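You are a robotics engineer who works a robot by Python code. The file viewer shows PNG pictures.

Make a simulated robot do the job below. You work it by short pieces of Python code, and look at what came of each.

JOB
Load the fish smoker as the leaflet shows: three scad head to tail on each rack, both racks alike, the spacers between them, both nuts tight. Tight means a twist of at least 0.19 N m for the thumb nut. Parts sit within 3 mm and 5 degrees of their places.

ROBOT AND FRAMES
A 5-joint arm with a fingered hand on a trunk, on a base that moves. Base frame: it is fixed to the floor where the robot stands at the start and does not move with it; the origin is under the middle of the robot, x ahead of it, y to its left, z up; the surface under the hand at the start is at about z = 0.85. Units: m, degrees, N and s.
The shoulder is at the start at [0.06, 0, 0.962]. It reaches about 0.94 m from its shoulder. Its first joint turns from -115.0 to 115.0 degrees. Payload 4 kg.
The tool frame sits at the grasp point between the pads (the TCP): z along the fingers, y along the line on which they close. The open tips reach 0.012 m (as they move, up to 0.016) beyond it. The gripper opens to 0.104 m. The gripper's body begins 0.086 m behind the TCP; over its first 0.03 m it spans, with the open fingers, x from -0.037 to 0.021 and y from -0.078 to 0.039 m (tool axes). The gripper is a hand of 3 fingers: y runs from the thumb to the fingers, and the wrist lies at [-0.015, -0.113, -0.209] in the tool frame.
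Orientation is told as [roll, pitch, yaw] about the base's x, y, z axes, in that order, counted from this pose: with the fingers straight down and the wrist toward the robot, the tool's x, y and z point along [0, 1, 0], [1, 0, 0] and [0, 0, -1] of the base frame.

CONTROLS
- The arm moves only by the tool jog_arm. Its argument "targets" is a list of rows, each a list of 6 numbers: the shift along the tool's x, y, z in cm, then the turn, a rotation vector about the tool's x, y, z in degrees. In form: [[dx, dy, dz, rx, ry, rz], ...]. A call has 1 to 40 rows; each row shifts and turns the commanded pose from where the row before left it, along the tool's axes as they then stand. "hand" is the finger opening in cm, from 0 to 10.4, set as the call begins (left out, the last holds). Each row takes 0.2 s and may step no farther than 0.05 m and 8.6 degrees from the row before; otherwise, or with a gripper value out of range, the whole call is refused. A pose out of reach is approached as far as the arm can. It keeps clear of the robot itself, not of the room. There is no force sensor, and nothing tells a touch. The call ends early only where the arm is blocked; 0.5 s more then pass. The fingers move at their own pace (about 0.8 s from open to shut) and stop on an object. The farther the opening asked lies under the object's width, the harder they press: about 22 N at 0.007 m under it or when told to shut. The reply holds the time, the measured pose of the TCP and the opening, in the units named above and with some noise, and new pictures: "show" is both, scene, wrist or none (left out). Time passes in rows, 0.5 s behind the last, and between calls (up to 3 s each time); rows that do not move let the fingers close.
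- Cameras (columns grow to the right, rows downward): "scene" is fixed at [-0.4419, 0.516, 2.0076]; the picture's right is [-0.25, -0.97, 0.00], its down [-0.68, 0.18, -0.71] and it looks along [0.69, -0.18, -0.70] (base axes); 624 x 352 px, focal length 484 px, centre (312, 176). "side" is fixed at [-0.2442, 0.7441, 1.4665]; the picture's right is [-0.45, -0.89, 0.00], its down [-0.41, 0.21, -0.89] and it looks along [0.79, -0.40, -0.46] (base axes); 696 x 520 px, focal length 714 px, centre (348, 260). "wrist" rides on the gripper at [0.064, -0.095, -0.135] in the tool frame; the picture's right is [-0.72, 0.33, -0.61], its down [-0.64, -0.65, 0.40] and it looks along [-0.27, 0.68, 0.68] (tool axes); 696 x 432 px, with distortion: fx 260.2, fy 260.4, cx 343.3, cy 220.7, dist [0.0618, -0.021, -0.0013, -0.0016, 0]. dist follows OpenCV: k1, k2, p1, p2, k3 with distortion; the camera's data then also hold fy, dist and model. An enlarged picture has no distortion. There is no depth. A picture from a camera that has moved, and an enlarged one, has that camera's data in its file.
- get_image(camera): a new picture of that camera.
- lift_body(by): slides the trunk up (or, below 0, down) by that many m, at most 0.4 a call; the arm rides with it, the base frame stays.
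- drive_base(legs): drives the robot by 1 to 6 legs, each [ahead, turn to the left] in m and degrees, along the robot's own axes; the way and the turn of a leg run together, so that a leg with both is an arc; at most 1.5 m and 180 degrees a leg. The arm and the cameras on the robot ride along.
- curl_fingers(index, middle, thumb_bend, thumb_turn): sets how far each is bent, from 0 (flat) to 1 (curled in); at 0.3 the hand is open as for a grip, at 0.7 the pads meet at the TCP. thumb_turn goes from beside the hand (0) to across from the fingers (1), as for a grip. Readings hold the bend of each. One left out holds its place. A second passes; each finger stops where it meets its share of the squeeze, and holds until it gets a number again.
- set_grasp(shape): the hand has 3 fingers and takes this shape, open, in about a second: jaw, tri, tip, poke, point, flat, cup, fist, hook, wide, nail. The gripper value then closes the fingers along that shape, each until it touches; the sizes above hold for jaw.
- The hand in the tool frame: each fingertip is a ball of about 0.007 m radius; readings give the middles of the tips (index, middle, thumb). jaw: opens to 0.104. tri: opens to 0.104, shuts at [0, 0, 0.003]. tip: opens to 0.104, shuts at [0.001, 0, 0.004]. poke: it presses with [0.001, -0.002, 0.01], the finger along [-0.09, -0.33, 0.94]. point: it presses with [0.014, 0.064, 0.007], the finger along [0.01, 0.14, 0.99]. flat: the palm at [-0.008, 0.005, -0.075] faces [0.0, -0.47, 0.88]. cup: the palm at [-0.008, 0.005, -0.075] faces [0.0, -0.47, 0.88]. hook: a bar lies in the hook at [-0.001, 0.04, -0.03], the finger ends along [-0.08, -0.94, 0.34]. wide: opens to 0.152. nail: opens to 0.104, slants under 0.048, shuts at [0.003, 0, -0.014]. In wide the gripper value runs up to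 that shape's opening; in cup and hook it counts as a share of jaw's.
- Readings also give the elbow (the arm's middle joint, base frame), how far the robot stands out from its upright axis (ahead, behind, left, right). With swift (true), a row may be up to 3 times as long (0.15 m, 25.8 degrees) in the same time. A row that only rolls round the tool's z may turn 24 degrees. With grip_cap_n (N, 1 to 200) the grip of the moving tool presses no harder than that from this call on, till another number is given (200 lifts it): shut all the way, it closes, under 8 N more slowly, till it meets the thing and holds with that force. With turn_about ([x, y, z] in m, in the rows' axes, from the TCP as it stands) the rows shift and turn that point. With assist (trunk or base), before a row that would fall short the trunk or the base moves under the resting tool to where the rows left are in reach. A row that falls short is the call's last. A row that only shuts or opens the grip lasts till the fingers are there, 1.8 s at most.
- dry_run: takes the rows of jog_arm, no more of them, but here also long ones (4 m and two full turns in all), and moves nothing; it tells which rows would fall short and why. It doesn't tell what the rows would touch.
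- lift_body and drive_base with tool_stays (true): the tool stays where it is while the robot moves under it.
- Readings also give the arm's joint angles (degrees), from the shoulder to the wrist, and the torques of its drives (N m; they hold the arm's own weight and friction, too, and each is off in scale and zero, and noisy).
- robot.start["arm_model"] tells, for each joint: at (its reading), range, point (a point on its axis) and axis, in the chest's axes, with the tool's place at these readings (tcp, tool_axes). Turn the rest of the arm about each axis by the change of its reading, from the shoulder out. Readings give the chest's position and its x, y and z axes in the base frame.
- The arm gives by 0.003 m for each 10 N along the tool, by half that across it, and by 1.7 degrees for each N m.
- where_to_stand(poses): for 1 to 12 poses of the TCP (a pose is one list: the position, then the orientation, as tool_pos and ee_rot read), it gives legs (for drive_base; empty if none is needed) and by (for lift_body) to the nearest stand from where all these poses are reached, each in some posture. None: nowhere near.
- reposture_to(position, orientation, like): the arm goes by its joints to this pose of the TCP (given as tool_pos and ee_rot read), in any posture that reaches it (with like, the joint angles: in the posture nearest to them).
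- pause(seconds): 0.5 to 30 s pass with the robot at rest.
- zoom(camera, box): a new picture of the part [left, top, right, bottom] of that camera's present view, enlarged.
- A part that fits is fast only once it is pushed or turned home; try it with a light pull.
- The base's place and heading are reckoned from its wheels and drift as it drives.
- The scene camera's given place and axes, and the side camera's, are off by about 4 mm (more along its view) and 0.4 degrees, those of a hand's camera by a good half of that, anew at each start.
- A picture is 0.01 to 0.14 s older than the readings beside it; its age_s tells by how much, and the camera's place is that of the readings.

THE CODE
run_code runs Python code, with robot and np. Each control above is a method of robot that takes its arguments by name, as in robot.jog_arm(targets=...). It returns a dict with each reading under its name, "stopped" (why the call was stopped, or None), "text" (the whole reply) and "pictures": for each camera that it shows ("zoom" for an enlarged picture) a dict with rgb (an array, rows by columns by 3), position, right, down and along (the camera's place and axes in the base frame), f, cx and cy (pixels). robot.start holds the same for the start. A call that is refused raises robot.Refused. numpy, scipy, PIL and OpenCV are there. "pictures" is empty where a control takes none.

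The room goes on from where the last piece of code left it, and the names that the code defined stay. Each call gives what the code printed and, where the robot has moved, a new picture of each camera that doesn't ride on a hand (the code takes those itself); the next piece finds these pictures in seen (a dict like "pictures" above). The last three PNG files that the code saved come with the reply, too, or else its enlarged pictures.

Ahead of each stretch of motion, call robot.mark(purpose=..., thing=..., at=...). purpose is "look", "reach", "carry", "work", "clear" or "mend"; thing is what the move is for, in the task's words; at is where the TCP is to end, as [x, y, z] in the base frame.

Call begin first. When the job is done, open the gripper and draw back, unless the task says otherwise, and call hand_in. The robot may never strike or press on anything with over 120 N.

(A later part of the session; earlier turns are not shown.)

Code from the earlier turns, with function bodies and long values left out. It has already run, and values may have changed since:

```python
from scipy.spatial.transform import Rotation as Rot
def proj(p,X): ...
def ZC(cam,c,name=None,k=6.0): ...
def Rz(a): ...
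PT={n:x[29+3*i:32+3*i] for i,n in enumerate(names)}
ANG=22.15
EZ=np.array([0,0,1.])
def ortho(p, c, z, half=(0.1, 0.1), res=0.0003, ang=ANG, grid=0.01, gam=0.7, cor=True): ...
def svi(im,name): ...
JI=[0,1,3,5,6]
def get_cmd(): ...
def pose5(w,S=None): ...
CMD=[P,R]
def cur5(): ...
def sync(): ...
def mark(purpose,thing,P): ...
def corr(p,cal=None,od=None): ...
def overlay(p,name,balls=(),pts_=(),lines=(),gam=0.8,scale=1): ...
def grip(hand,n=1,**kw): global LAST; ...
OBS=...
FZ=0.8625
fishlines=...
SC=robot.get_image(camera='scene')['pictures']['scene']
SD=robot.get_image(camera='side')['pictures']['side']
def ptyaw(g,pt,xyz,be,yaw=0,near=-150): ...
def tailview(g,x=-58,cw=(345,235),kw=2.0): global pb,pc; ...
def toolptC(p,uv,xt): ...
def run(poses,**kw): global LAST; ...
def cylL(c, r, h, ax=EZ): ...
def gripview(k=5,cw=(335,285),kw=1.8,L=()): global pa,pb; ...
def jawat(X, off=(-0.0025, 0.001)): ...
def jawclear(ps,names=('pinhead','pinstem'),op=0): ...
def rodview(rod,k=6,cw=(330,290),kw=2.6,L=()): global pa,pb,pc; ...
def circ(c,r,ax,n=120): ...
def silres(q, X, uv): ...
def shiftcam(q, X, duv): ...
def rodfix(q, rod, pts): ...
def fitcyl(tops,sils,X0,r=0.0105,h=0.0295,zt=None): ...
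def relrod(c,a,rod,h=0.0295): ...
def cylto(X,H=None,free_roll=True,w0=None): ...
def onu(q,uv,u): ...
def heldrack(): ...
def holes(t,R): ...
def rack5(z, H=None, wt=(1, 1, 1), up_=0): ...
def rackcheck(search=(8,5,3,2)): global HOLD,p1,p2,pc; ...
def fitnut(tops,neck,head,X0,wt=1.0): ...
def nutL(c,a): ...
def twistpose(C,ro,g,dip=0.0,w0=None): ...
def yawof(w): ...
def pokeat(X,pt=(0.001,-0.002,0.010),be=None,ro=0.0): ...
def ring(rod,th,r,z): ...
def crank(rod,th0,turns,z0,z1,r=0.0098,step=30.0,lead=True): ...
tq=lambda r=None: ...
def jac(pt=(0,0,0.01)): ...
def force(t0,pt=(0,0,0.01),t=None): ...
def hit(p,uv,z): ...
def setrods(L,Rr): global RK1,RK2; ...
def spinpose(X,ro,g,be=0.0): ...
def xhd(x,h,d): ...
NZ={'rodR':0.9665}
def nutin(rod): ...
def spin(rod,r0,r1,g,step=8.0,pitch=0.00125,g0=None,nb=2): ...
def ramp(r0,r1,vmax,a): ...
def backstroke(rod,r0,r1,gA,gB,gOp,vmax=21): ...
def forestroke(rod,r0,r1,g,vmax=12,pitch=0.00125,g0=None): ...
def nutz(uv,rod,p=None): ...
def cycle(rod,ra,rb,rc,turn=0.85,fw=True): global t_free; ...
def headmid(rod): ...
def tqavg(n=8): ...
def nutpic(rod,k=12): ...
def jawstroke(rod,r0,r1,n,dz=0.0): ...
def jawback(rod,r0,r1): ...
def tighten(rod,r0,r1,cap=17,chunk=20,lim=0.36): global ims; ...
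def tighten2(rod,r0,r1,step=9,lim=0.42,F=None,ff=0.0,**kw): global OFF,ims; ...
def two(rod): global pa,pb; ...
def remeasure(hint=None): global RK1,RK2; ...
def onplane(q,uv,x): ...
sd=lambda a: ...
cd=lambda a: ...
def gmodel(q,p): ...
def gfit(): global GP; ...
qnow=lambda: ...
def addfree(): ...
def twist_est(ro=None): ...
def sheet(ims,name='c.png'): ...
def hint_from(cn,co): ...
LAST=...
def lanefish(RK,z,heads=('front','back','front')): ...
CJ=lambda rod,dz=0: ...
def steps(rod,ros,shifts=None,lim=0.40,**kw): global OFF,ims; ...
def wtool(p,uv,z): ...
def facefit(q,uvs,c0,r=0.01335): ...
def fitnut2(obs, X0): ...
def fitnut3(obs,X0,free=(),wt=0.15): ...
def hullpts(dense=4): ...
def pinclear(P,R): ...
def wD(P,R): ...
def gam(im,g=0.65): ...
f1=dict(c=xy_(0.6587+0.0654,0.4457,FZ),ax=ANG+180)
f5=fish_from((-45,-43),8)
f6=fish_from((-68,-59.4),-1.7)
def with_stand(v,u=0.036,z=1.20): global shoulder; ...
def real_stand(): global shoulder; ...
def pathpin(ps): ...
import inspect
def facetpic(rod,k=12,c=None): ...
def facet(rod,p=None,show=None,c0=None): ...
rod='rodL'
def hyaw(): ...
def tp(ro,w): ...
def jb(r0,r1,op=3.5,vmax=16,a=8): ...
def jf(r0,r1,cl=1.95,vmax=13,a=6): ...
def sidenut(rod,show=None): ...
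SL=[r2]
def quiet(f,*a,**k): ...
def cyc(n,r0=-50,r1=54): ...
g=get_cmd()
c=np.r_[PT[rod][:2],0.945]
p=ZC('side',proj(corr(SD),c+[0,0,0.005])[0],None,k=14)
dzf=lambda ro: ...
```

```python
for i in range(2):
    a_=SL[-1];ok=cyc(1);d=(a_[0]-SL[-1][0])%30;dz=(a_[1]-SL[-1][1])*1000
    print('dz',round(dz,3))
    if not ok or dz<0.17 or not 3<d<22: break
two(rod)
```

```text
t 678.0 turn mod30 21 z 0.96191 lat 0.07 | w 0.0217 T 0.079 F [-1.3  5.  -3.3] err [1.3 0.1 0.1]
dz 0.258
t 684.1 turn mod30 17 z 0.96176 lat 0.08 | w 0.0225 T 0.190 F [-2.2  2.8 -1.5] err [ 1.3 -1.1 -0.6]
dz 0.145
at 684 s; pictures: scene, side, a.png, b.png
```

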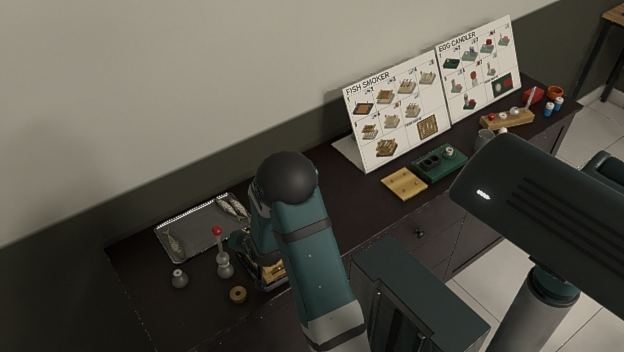

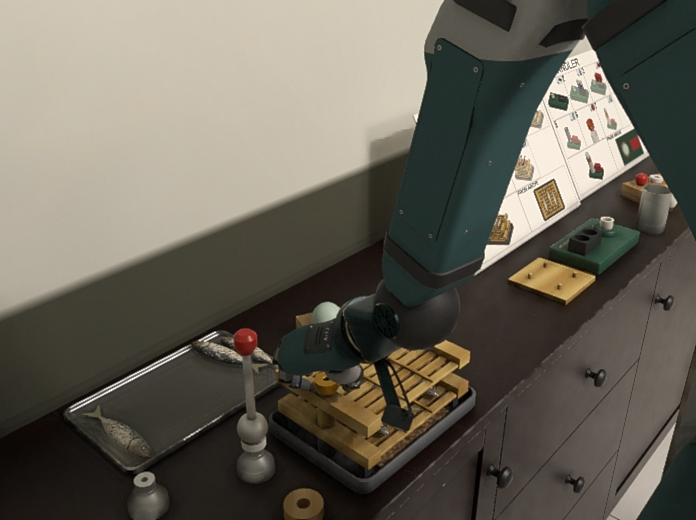

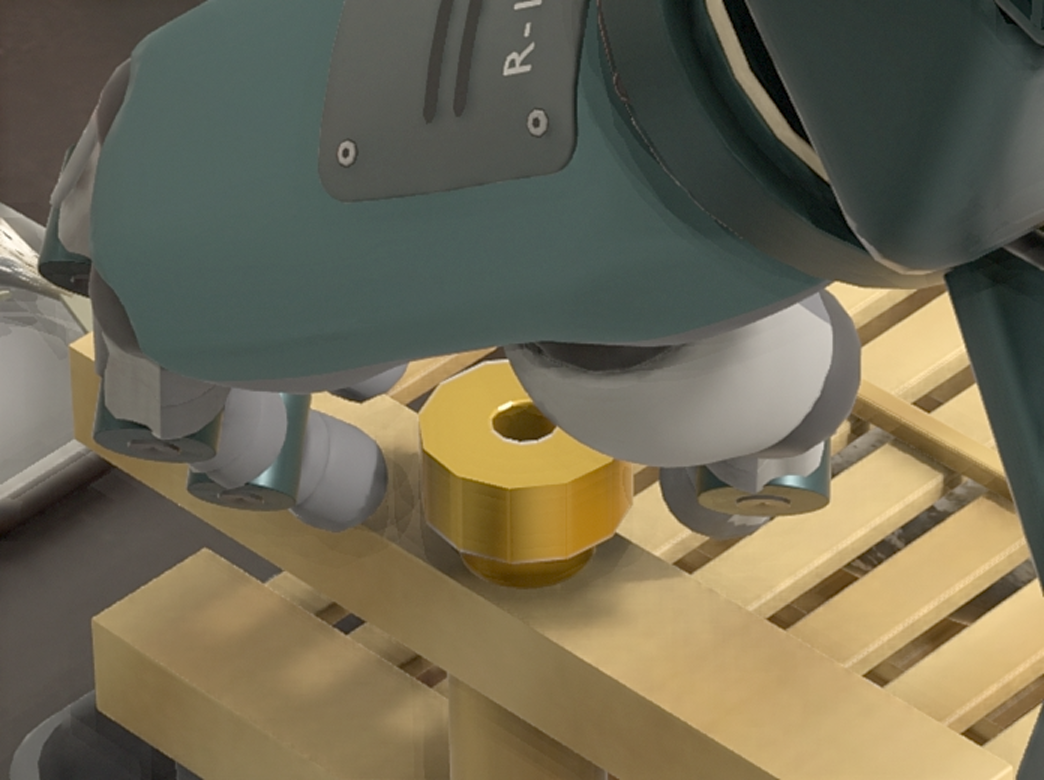

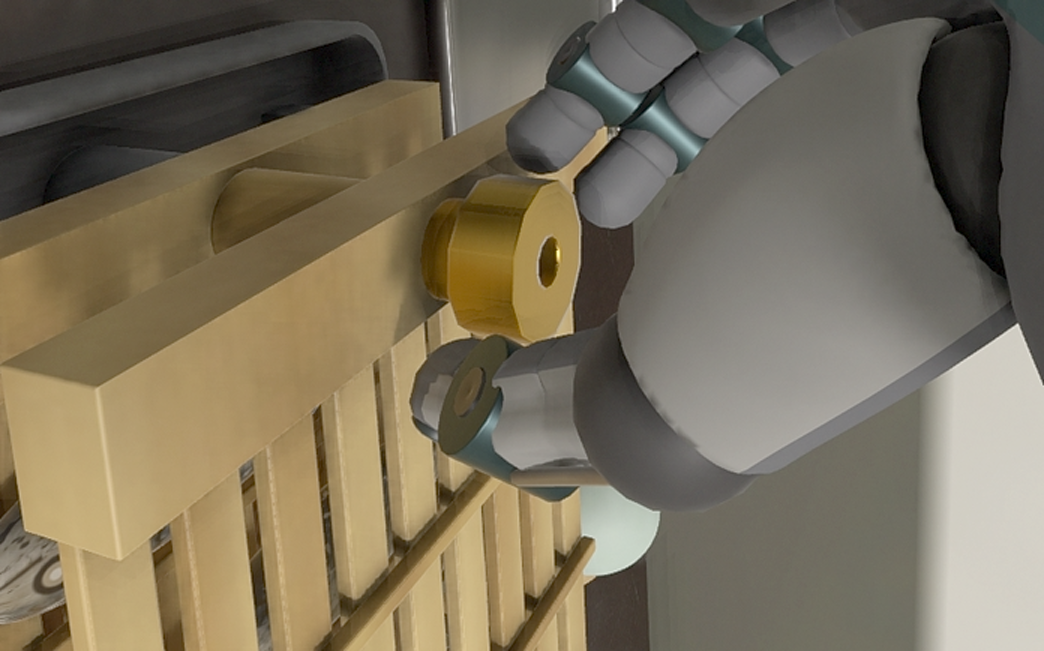

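```python
sync();NZ[rod]=0.9617
gJ=np.array([0.0002,-0.001,0.003]);dzf=lambda ro:0.0002+0.000012*ro
TL=[]
def rec():
    T,F=twist_est();a,o,r=facet(rod);t=np.array(LAST['fingertips'])*1000
    s_='' if not TL else 'hand +%.1f nut +%.1f'%(TL[-1][1]-hyaw(),(TL[-1][2]-a+5)%30-5)
    TL.append((T,hyaw(),a));print('  facet %.1f'%a,o.round(1),s_,'w',LAST['width'],t.round(1).tolist());return T,F
def tturn(r0,r1,pre=0,**kw):
    w=cur5();ps=[]
    for ro in [r0]*pre+list(ramp(r0,r1,7,4)):
        w=tp(ro,w);ps.append(pose5(w))
    mark('work','thumb nut',ps[-1][0]);quiet(run,ps,**kw);return rec()
rec()
tturn(-50,-28,pre=2,hand=1.7)
T,F=tturn(-28,-8,pre=1,hand=1.3)
two(rod)
```

```text
roll -50 F x,y,z [ 0.4 -1.5  2. ] roll resid -0.007 -> twist -0.011
  facet 27.0 [-2.9 -1.9]  w 0.0355 [[6.7, 23.8, 3.3], [-11.2, 25.5, 4.6], [0.7, -25.7, 3.0]]
  roll -28 F x,y,z [ 0.  -0.  -2.7] roll resid 0.023 -> twist 0.030
  facet 24.2 [-0.1 -1.4] hand +17.3 nut +2.8 w 0.0193 [[7.3, 15.3, 3.6], [-11.4, 15.7, 2.9], [-3.1, -19.1, 3.1]]
  roll -8 F x,y,z [ 1.  -0.6 -1.7] roll resid 0.166 -> twist 0.209
  facet 9.1 [-0.6 -1.4] hand +17.2 nut +15.1 w 0.0179 [[8.0, 15.3, 3.1], [-11.4, 15.7, 2.9], [-1.5, -18.8, 3.2]]
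at 687 s; pictures: scene, side, a.png, b.png
```

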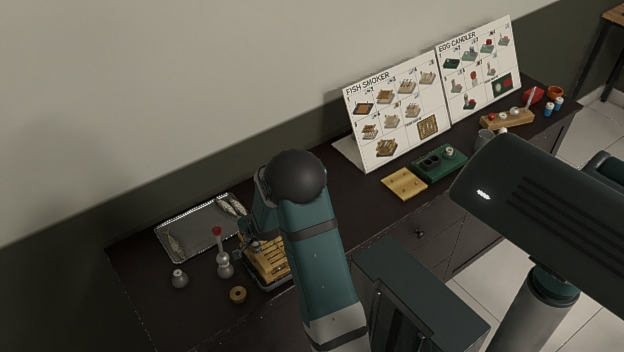

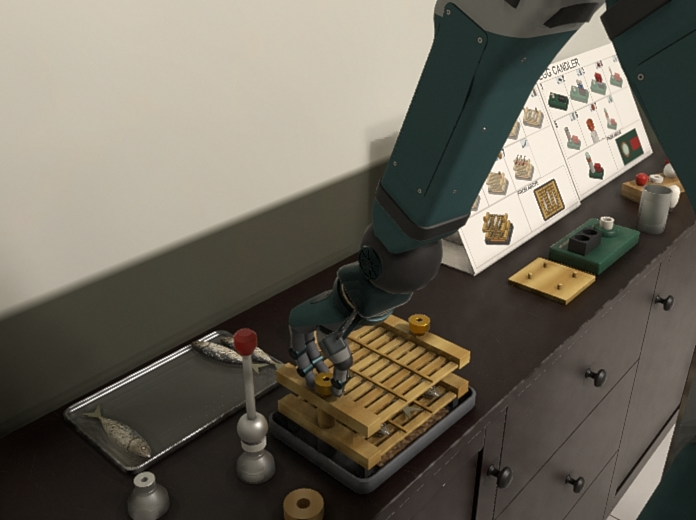

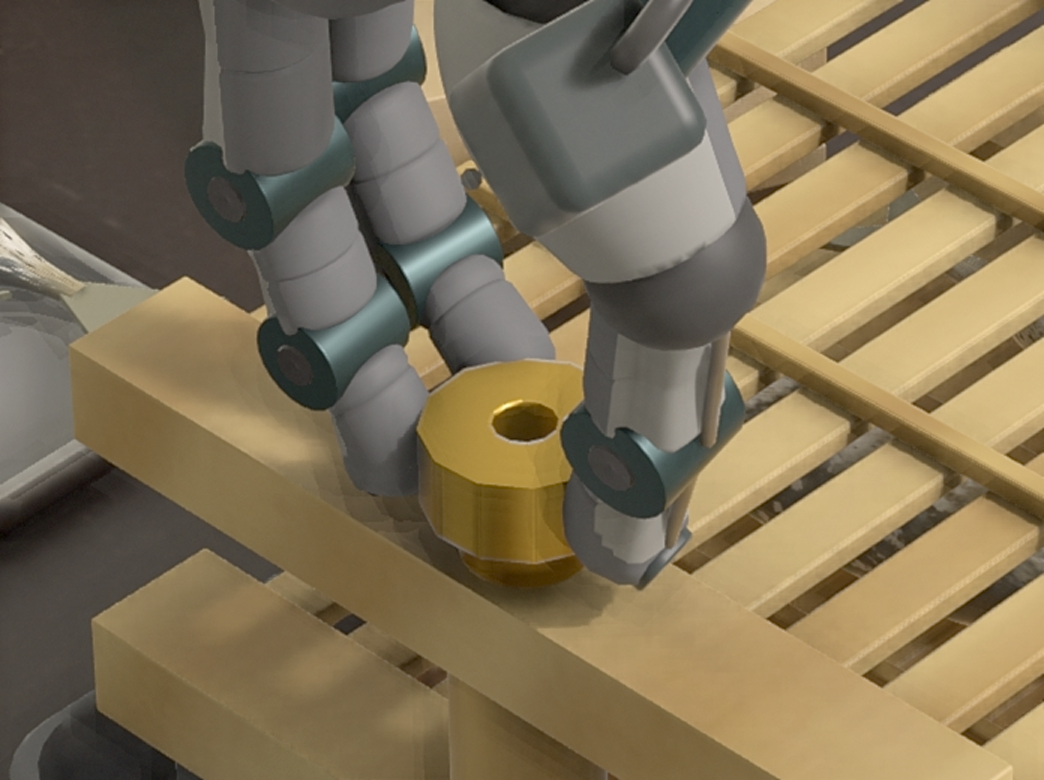

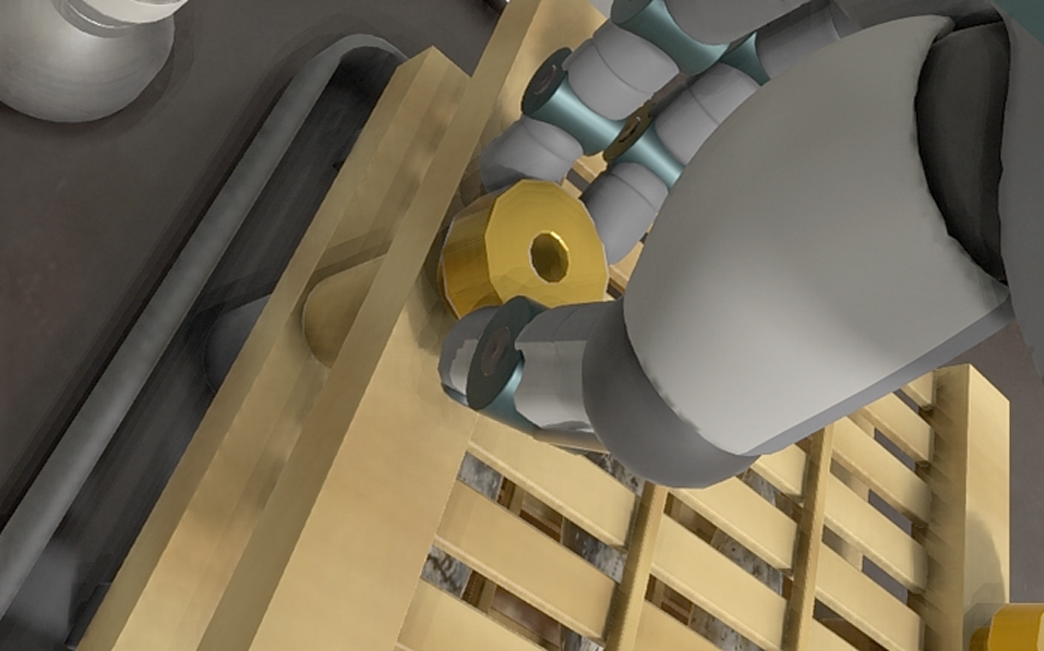

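```python
T,F=tturn(-8,10)
if np.hypot(*F[:2])<5.5 and T<0.4: T,F=tturn(10,28)
two(rod)
```

```text
roll 10 F x,y,z [ 2.2  0.6 -1.7] roll resid 0.244 -> twist 0.307
  facet 24.7 [ 1.9 -1.8] hand +15.7 nut +14.4 w 0.018 [[6.8, 15.4, 5.3], [-11.4, 15.7, 2.9], [-0.5, -19.4, 3.0]]
  roll 28 F x,y,z [ 2.8 -1.2  0.1] roll resid 0.215 -> twist 0.282
  facet 21.4 [1.  0.3] hand +15.2 nut +3.3 w 0.0188 [[7.2, 14.1, 4.3], [-12.2, 16.2, 2.9], [3.4, -18.2, 2.5]]
at 690 s; pictures: scene, side, a.png, b.png
```

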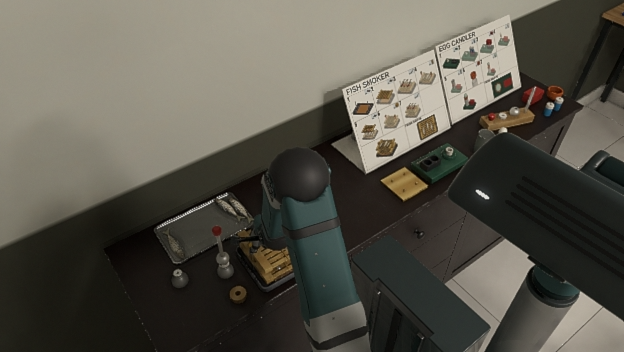

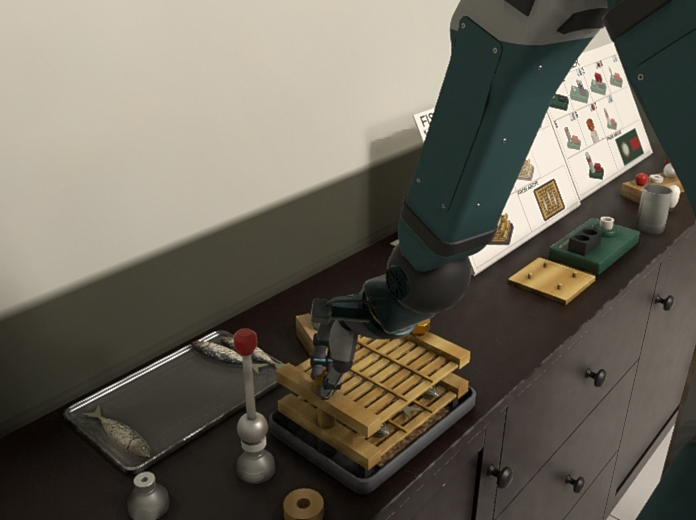

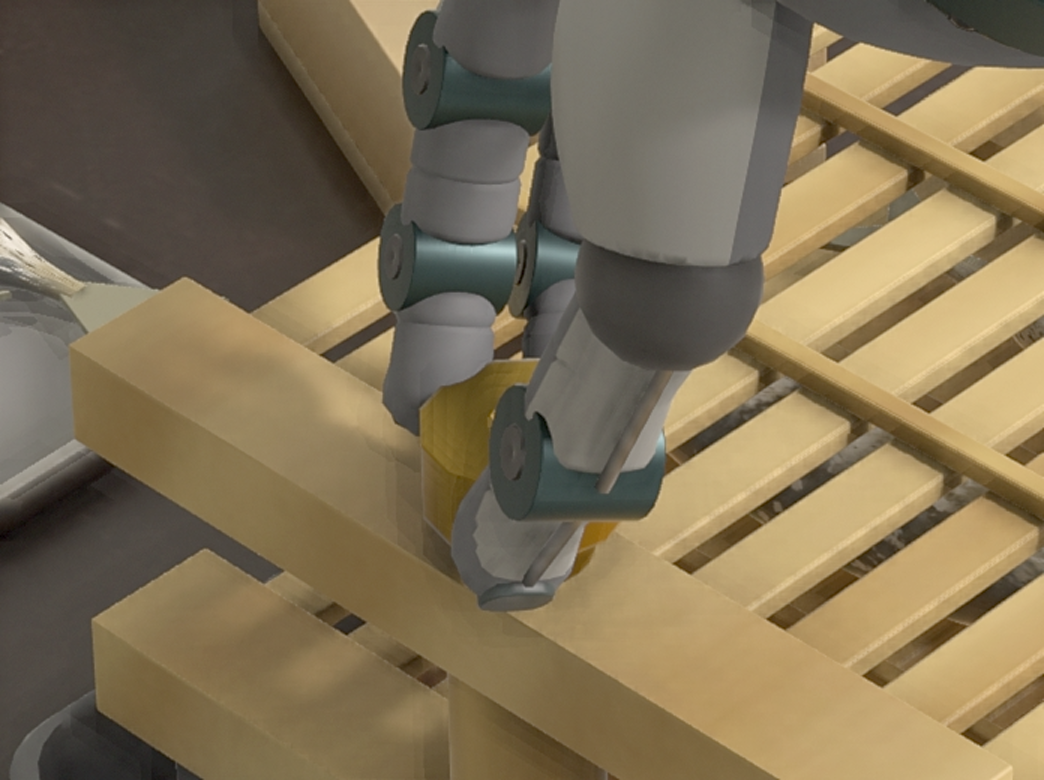

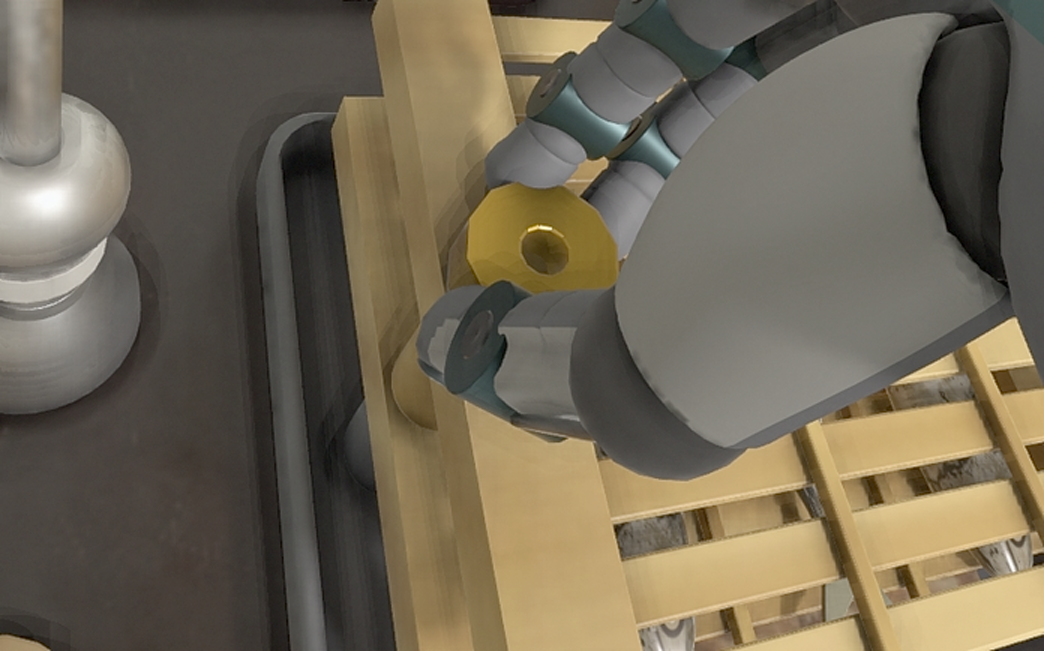

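```python
gJ=np.array([0.0010,-0.001,0.003]);dzf=lambda ro:0.0002
quiet(jb,28,-24,op=3.3,vmax=12,a=6);addfree();gfit();rec();print(sidenut(rod))
T,F=tturn(-24,-11,pre=3,hand=1.3)
if np.hypot(*F[:2])<5.5: T,F=tturn(-11,1)
two(rod)
```

```text
gravity fit [ 1.11 -0.01  0.    7.23  0.21 -0.24 15.13  0.44  0.12  0.06  0.07 -0.02] rms 1.21
  roll -24 F x,y,z [-0.6 -0.2  0. ] roll resid -0.032 -> twist -0.041
  facet 21.7 [-1.7 -0.4] hand +-44.5 nut +-0.4 w 0.0332 [[6.3, 23.3, 3.9], [-11.5, 23.3, 3.7], [0.4, -23.9, 2.8]]
(np.float64(22.03189382443454), np.float64(0.9617219816077506), np.float64(0.13744651099913954), np.float64(13.51207591061098))
  roll -11 F x,y,z [ 0.6 -0.1 -4.2] roll resid 0.054 -> twist 0.068
  facet 21.3 [ 0.8 -1. ] hand +11.3 nut +0.4 w 0.0204 [[6.0, 16.7, 3.4], [-10.4, 15.9, 2.7], [-3.0, -18.1, 2.4]]
  roll 1 F x,y,z [ 1.8 -2.1 -1. ] roll resid 0.137 -> twist 0.171
  facet 19.8 [ 0.4 -0.4] hand +10.1 nut +1.5 w 0.0198 [[7.8, 15.8, 2.4], [-10.4, 15.9, 2.7], [-1.6, -18.2, 3.0]]
at 695 s; pictures: scene, side, a.png, b.png
```

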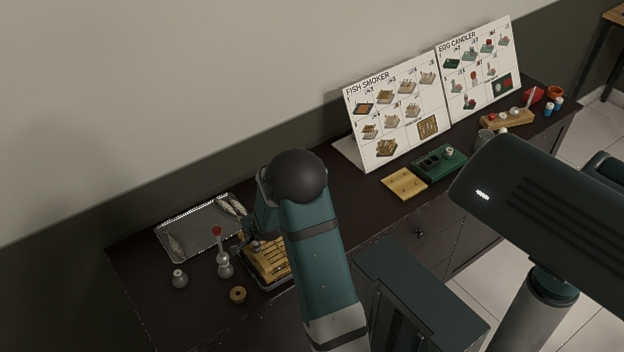

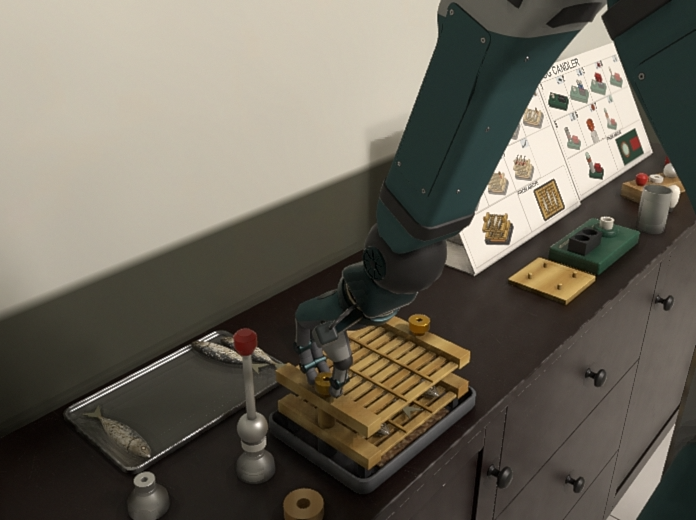

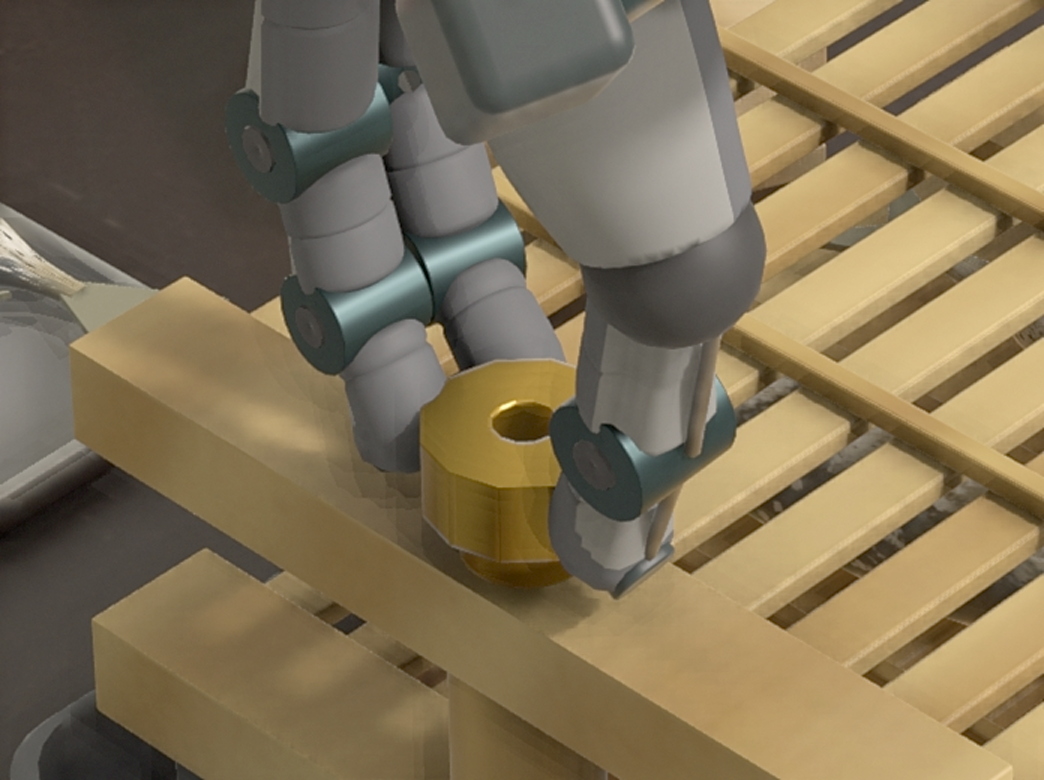

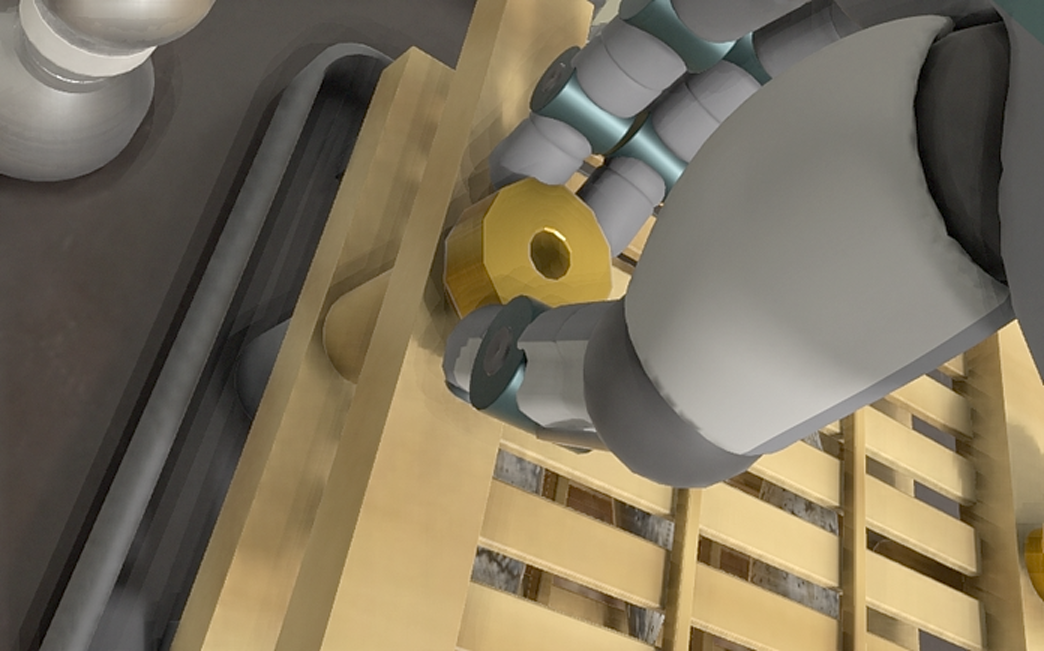

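```python
T,F=tturn(1,11)
if np.hypot(*F[:2])<5.5 and T<0.4: T,F=tturn(11,20)
for i in range(3):
    LAST=robot.pause(seconds=0.5) if False else LAST
two(rod)
```

```text
roll 11 F x,y,z [ 2.2  0.9 -1.4] roll resid 0.234 -> twist 0.294
  facet 15.2 [ 1.5 -0.2] hand +8.7 nut +4.6 w 0.0198 [[6.7, 15.3, 3.1], [-10.4, 15.9, 2.7], [-1.0, -17.9, 2.1]]
  roll 20 F x,y,z [ 3.4 -0.9  1. ] roll resid 0.287 -> twist 0.367
  facet 13.7 [ 2.1 -1.2] hand +7.5 nut +1.4 w 0.0198 [[6.7, 15.3, 3.1], [-11.6, 16.9, 3.0], [-1.7, -17.0, 2.8]]
at 697 s; pictures: scene, side, a.png, b.png
```

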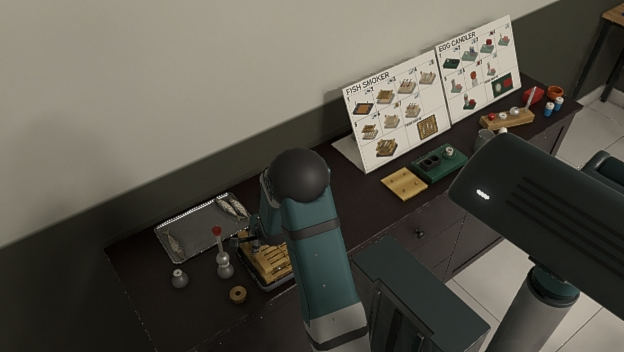

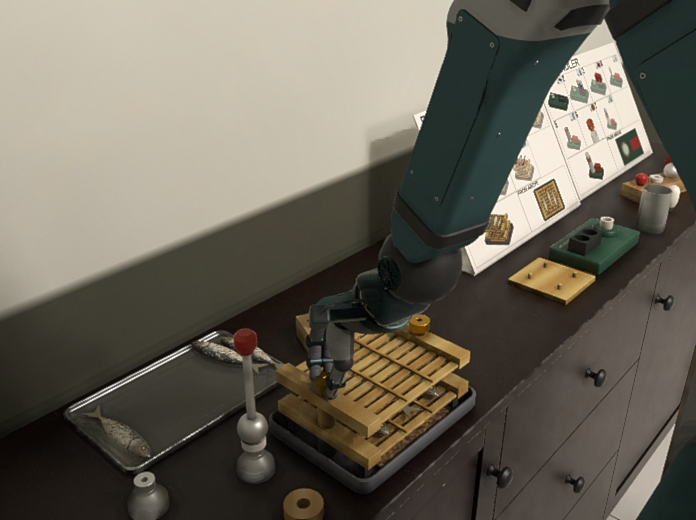

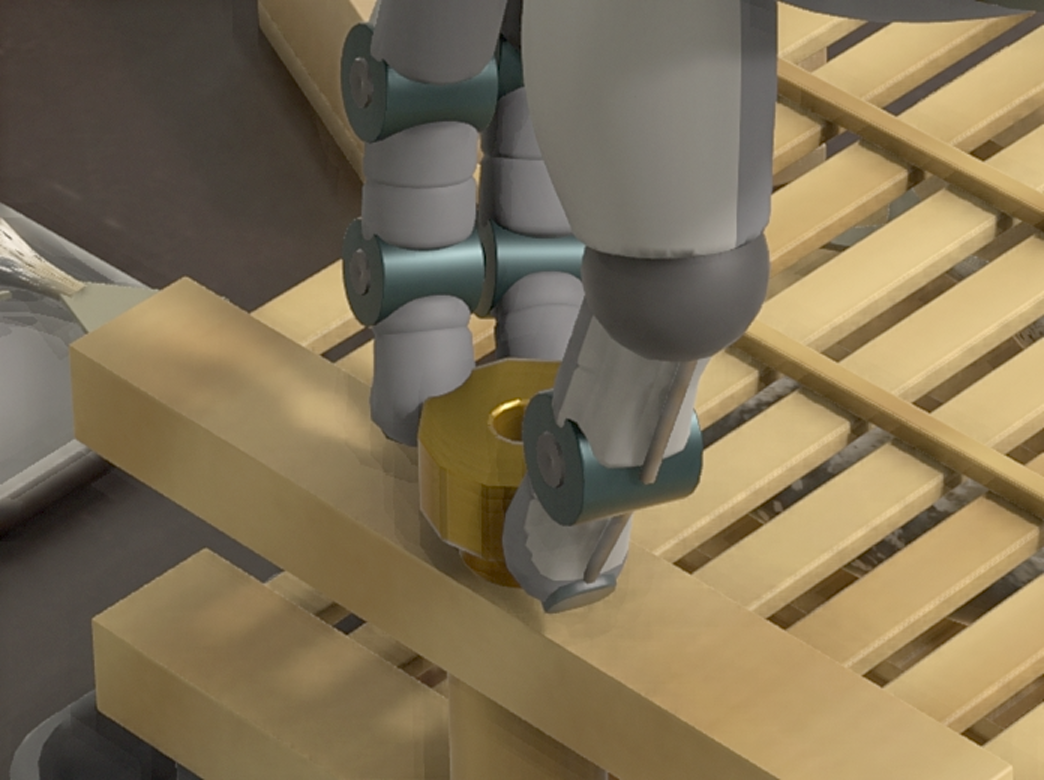

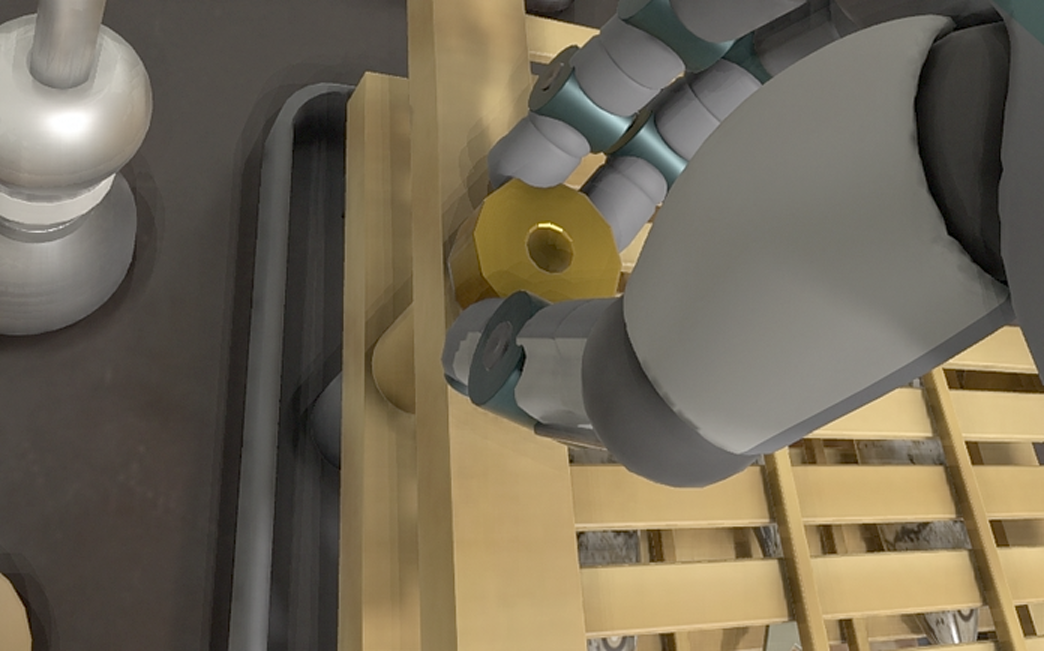

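```python
r=robot.get_image(camera='wrist');print([k for k in r.keys()])
def tqs(n=6):
    o=[]
    for i in range(n):
        r=robot.get_image(camera='wrist')
        if 'joint torques' in r: o.append(np.array(r['joint torques'])[JI])
    return np.array(o)
A=tqs();print(A,tq())
```

```text
['stopped', 'text', 'taken', 'pictures']
[] [  1.94 -12.69  -3.21  -0.45   0.26]
at 697 s; pictures: none, as the robot has not moved
```

```python
t_load=tq();mark('clear','thumb nut',pose5(cur5())[0]);grip(3.6,n=1);t_free=tq()
J=jac(gJ);dt=t_load-t_free;print(dt)
Wt=1/np.array([0.15,0.35,0.2,0.06,0.03])
A=-np.c_[J[:,:3],J[:,5]];x=np.linalg.lstsq(A*Wt[:,None],dt*Wt,rcond=None)[0];print('F,Tz',x,'res',A@x-dt,'sd',np.sqrt(np.diag(np.linalg.inv((A*Wt[:,None]).T@(A*Wt[:,None])))))
print(A.round(3))
print(facet(rod))
```

```text
t 697.6 stopped None | true [0.3635 0.4604 0.96  ] uv [0.5102 0.2894] rpy [12.4  0.  -8.7] | err mm [-1.  -0.6 -0.1] deg [ 0.  -0.   0.1]
   w 0.0383 bend [0.56, 0.56, 0.56, 1.0] tips [[0.0058, 0.0257, 0.0027], [-0.0113, 0.0248, 0.0043], [0.0, -0.0259, 0.0026]] q [105.2  29.8 128.7 -17.3  20. ] tq [  0.34 -13.23  -3.7   -0.54   0.06] trunk [-0.714, 0.276]
[1.6  0.54 0.49 0.09 0.2 ]
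F,Tz [-0.2601  2.4771  0.9883  0.3761] res [-0.     -0.0429 -0.1789  0.0425  0.    ] sd [0.67   0.3151 1.0139 0.038 ]
[[-0.088  0.485 -0.     1.   ]
 [ 0.241  0.03   0.492 -0.   ]
 [ 0.516  0.064  0.291 -0.   ]
 [ 0.202  0.025  0.125 -0.   ]
 [-0.018 -0.033 -0.018  0.78 ]]
(np.float64(13.480759026528224), array([ 0.7032, -0.0987]), np.float64(13.37269906295991))
at 698 s; pictures: scene, side, 1589_zoom.png
```

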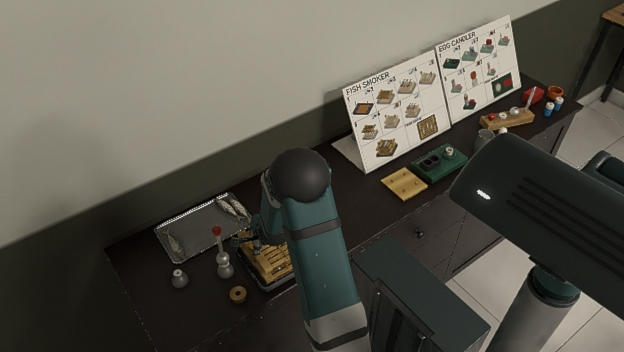

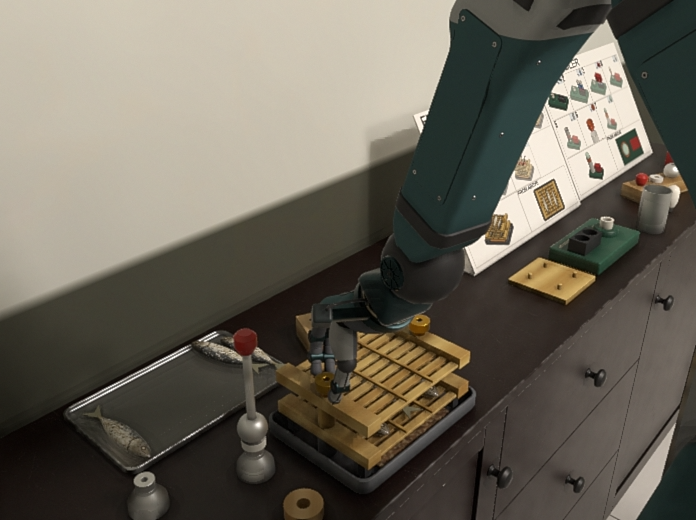

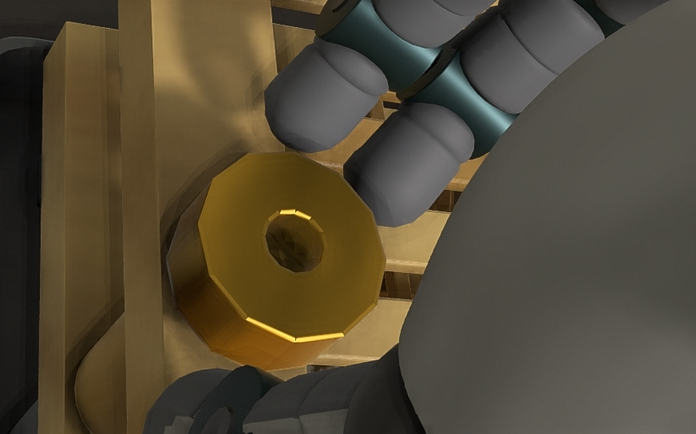

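```python
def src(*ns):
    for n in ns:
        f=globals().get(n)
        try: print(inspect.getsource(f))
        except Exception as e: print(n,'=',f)
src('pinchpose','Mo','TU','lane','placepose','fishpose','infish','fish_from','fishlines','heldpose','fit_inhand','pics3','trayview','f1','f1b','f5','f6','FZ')
```

```text
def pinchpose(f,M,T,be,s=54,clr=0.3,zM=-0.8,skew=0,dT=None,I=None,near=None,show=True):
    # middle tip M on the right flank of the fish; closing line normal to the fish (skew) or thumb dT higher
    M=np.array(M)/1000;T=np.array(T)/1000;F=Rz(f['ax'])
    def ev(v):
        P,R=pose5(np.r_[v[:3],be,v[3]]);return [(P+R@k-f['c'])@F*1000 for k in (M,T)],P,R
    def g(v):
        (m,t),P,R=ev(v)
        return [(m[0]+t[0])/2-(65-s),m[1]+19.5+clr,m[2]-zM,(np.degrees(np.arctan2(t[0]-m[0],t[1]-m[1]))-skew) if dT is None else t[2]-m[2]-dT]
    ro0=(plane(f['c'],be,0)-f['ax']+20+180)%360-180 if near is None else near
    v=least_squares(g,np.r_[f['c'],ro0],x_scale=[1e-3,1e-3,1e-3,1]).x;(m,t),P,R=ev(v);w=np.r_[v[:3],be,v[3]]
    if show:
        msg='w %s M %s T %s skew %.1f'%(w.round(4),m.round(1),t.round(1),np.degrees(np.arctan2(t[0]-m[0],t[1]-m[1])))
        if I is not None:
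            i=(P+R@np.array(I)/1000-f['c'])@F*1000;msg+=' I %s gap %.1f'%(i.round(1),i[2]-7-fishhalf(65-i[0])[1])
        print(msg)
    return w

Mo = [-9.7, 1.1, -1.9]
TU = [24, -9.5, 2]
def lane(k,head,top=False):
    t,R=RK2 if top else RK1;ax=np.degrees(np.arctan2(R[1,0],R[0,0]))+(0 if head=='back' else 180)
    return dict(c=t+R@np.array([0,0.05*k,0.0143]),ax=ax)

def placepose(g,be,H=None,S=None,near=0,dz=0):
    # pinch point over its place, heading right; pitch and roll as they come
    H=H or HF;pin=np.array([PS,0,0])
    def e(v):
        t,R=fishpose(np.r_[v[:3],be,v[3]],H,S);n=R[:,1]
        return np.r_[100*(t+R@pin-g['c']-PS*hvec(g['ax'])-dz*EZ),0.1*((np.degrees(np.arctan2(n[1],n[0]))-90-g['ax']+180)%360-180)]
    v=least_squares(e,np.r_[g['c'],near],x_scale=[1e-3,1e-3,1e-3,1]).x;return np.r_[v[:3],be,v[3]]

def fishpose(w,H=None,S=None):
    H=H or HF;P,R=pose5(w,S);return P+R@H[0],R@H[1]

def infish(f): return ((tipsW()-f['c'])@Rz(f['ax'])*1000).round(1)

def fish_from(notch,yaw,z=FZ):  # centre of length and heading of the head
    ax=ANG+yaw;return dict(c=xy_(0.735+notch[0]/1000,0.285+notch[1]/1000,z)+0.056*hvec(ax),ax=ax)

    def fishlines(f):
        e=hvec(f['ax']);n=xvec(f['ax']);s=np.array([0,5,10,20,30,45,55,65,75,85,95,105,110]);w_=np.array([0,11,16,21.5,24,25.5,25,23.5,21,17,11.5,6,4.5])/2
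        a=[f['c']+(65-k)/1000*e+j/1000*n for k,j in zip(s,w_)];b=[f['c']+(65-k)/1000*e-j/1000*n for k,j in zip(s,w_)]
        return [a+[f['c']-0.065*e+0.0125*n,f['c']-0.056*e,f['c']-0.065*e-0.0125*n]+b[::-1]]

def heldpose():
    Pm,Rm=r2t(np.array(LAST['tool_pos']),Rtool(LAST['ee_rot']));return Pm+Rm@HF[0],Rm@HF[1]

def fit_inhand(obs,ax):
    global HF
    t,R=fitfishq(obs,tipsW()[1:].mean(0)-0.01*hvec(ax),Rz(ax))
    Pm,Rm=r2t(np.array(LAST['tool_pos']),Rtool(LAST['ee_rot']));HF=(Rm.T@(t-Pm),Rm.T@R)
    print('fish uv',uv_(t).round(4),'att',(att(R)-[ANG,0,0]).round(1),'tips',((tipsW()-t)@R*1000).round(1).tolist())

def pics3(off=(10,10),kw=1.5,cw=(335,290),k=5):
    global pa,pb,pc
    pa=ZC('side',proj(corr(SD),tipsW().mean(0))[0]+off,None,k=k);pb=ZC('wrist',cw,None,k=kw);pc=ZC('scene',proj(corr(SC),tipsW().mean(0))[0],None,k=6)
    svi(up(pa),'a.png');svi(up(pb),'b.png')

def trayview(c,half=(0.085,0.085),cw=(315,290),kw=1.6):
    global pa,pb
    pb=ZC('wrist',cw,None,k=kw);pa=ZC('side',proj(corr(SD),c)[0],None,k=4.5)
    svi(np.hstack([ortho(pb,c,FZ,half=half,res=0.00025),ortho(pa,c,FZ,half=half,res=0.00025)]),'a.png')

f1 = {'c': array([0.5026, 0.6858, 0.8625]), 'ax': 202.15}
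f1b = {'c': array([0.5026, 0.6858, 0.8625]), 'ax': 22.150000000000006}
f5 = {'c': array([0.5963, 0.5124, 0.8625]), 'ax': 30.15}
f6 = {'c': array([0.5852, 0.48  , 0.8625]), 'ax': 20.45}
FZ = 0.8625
at 698 s; pictures: none, as the robot has not moved
```

```python
OBS['rodL']=(np.r_[PT['rodL'][:2],0.9415],np.r_[PT['rodL'][:2],0.9615],0.0135)
c=(f1['c']+f6['c'])/2
pa=ZC('side',proj(corr(SD),c)[0],None,k=2.7)
overlay(pa,'a.png',lines=fishlines(f1)+fishlines(f5)+fishlines(f6),scale=1.5,gam=0.7)
ps_=ZC('scene',proj(corr(SC),c)[0],None,k=5)
overlay(ps_,'b.png',lines=fishlines(f1)+fishlines(f5)+fishlines(f6),scale=1.5,gam=0.7)
p1=ZC('side',proj(corr(SD),f1['c'])[0],None,k=6);p2=ZC('scene',proj(corr(SC),f1['c'])[0],None,k=8)
svi(np.hstack([ortho(p1,f1['c'],FZ,half=(0.085,0.05),res=0.00022),ortho(p2,f1['c'],FZ,half=(0.085,0.05),res=0.00022)]),'c.png')
```

```text
at 698 s; pictures: a.png, b.png, c.png
```

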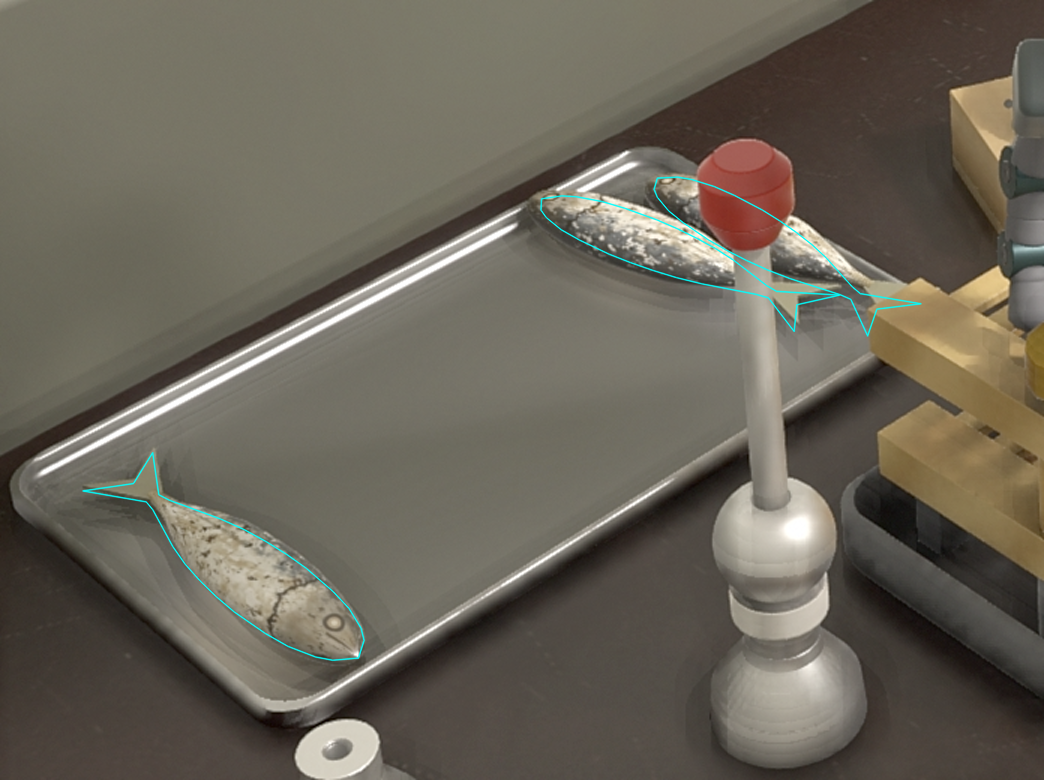

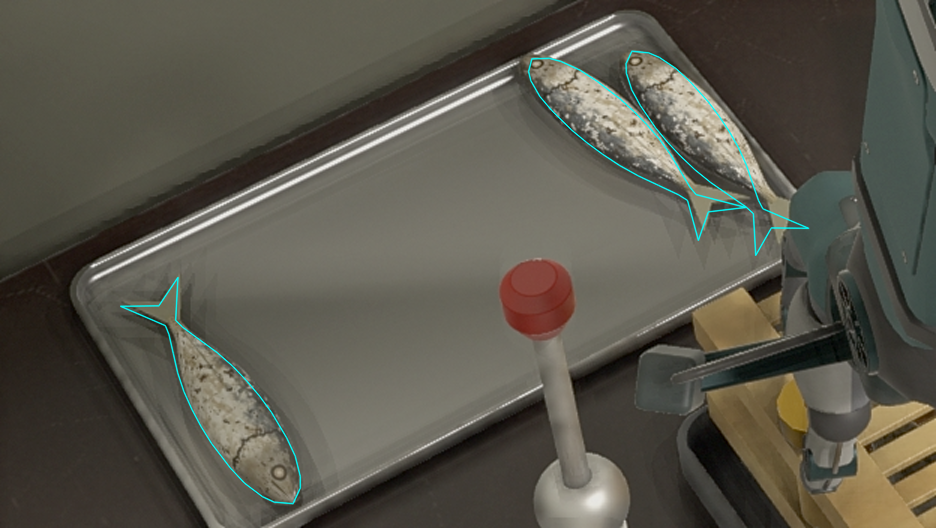

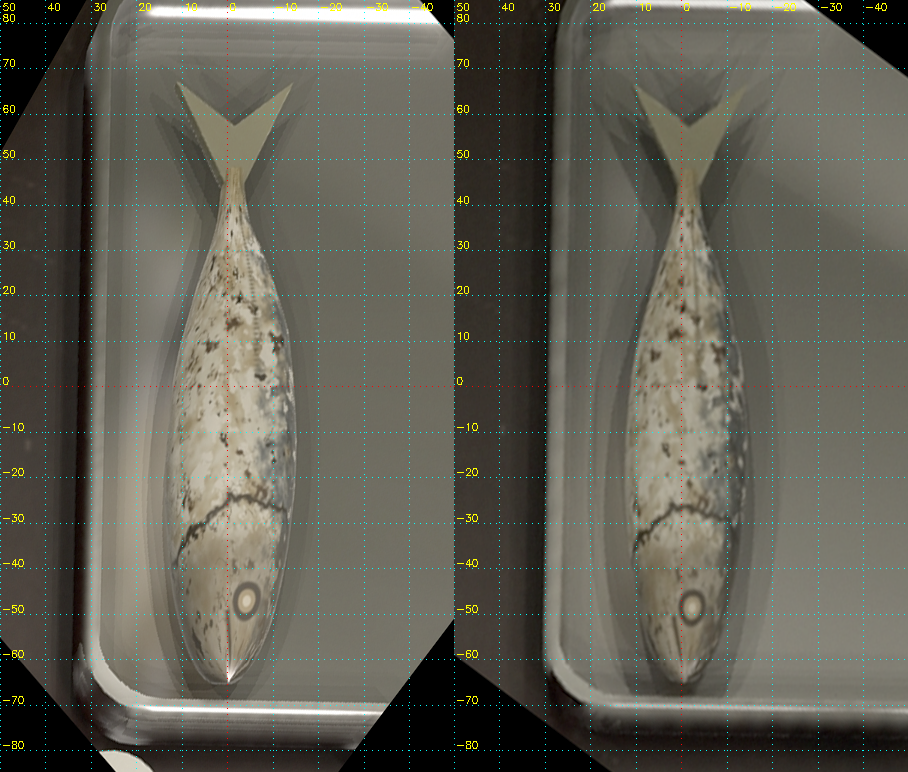

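```python
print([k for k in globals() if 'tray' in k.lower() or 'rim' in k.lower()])
X=f1['c']+Rz(ANG)@np.array([-0.06,0.025,0])
p1=ZC('side',proj(corr(SD),X)[0],None,k=12);p2=ZC('scene',proj(corr(SC),X)[0],None,k=16)
overlay(p1,'a.png',scale=1.5,gam=0.6);overlay(p2,'b.png',scale=1.5,gam=0.6)
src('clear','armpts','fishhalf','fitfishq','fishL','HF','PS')
```

```text
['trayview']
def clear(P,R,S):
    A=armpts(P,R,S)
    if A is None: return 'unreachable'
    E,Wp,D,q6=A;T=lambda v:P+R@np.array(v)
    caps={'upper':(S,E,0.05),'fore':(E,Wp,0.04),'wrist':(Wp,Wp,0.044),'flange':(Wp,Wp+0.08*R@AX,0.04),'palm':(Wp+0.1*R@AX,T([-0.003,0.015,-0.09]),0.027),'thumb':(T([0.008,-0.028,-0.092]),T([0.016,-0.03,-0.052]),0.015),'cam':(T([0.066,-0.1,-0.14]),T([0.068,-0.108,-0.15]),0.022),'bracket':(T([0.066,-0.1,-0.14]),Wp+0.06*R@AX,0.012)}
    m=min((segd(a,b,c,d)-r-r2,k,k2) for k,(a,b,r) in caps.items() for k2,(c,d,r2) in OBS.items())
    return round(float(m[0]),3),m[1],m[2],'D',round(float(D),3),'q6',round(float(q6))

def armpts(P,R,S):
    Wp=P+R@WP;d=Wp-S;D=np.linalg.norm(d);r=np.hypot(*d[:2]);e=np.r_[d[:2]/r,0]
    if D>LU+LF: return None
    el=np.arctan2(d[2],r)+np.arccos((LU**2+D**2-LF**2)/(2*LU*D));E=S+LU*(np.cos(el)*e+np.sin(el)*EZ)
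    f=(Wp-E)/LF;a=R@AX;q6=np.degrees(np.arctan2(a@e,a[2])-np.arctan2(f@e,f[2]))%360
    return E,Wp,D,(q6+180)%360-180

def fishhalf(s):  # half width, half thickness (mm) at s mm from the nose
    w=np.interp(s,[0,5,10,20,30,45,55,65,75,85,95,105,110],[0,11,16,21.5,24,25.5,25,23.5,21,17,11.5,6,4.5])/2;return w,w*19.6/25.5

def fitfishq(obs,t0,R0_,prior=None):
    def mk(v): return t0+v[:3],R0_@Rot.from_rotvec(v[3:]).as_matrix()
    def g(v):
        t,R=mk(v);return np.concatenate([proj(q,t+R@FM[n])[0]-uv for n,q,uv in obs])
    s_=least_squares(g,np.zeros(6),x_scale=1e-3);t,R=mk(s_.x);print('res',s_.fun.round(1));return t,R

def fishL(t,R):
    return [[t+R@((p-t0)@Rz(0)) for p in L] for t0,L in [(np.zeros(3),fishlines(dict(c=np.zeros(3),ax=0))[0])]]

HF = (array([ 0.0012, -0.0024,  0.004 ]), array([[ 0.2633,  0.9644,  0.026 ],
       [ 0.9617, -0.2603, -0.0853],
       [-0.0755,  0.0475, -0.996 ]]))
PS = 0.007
at 698 s; pictures: a.png, b.png
```

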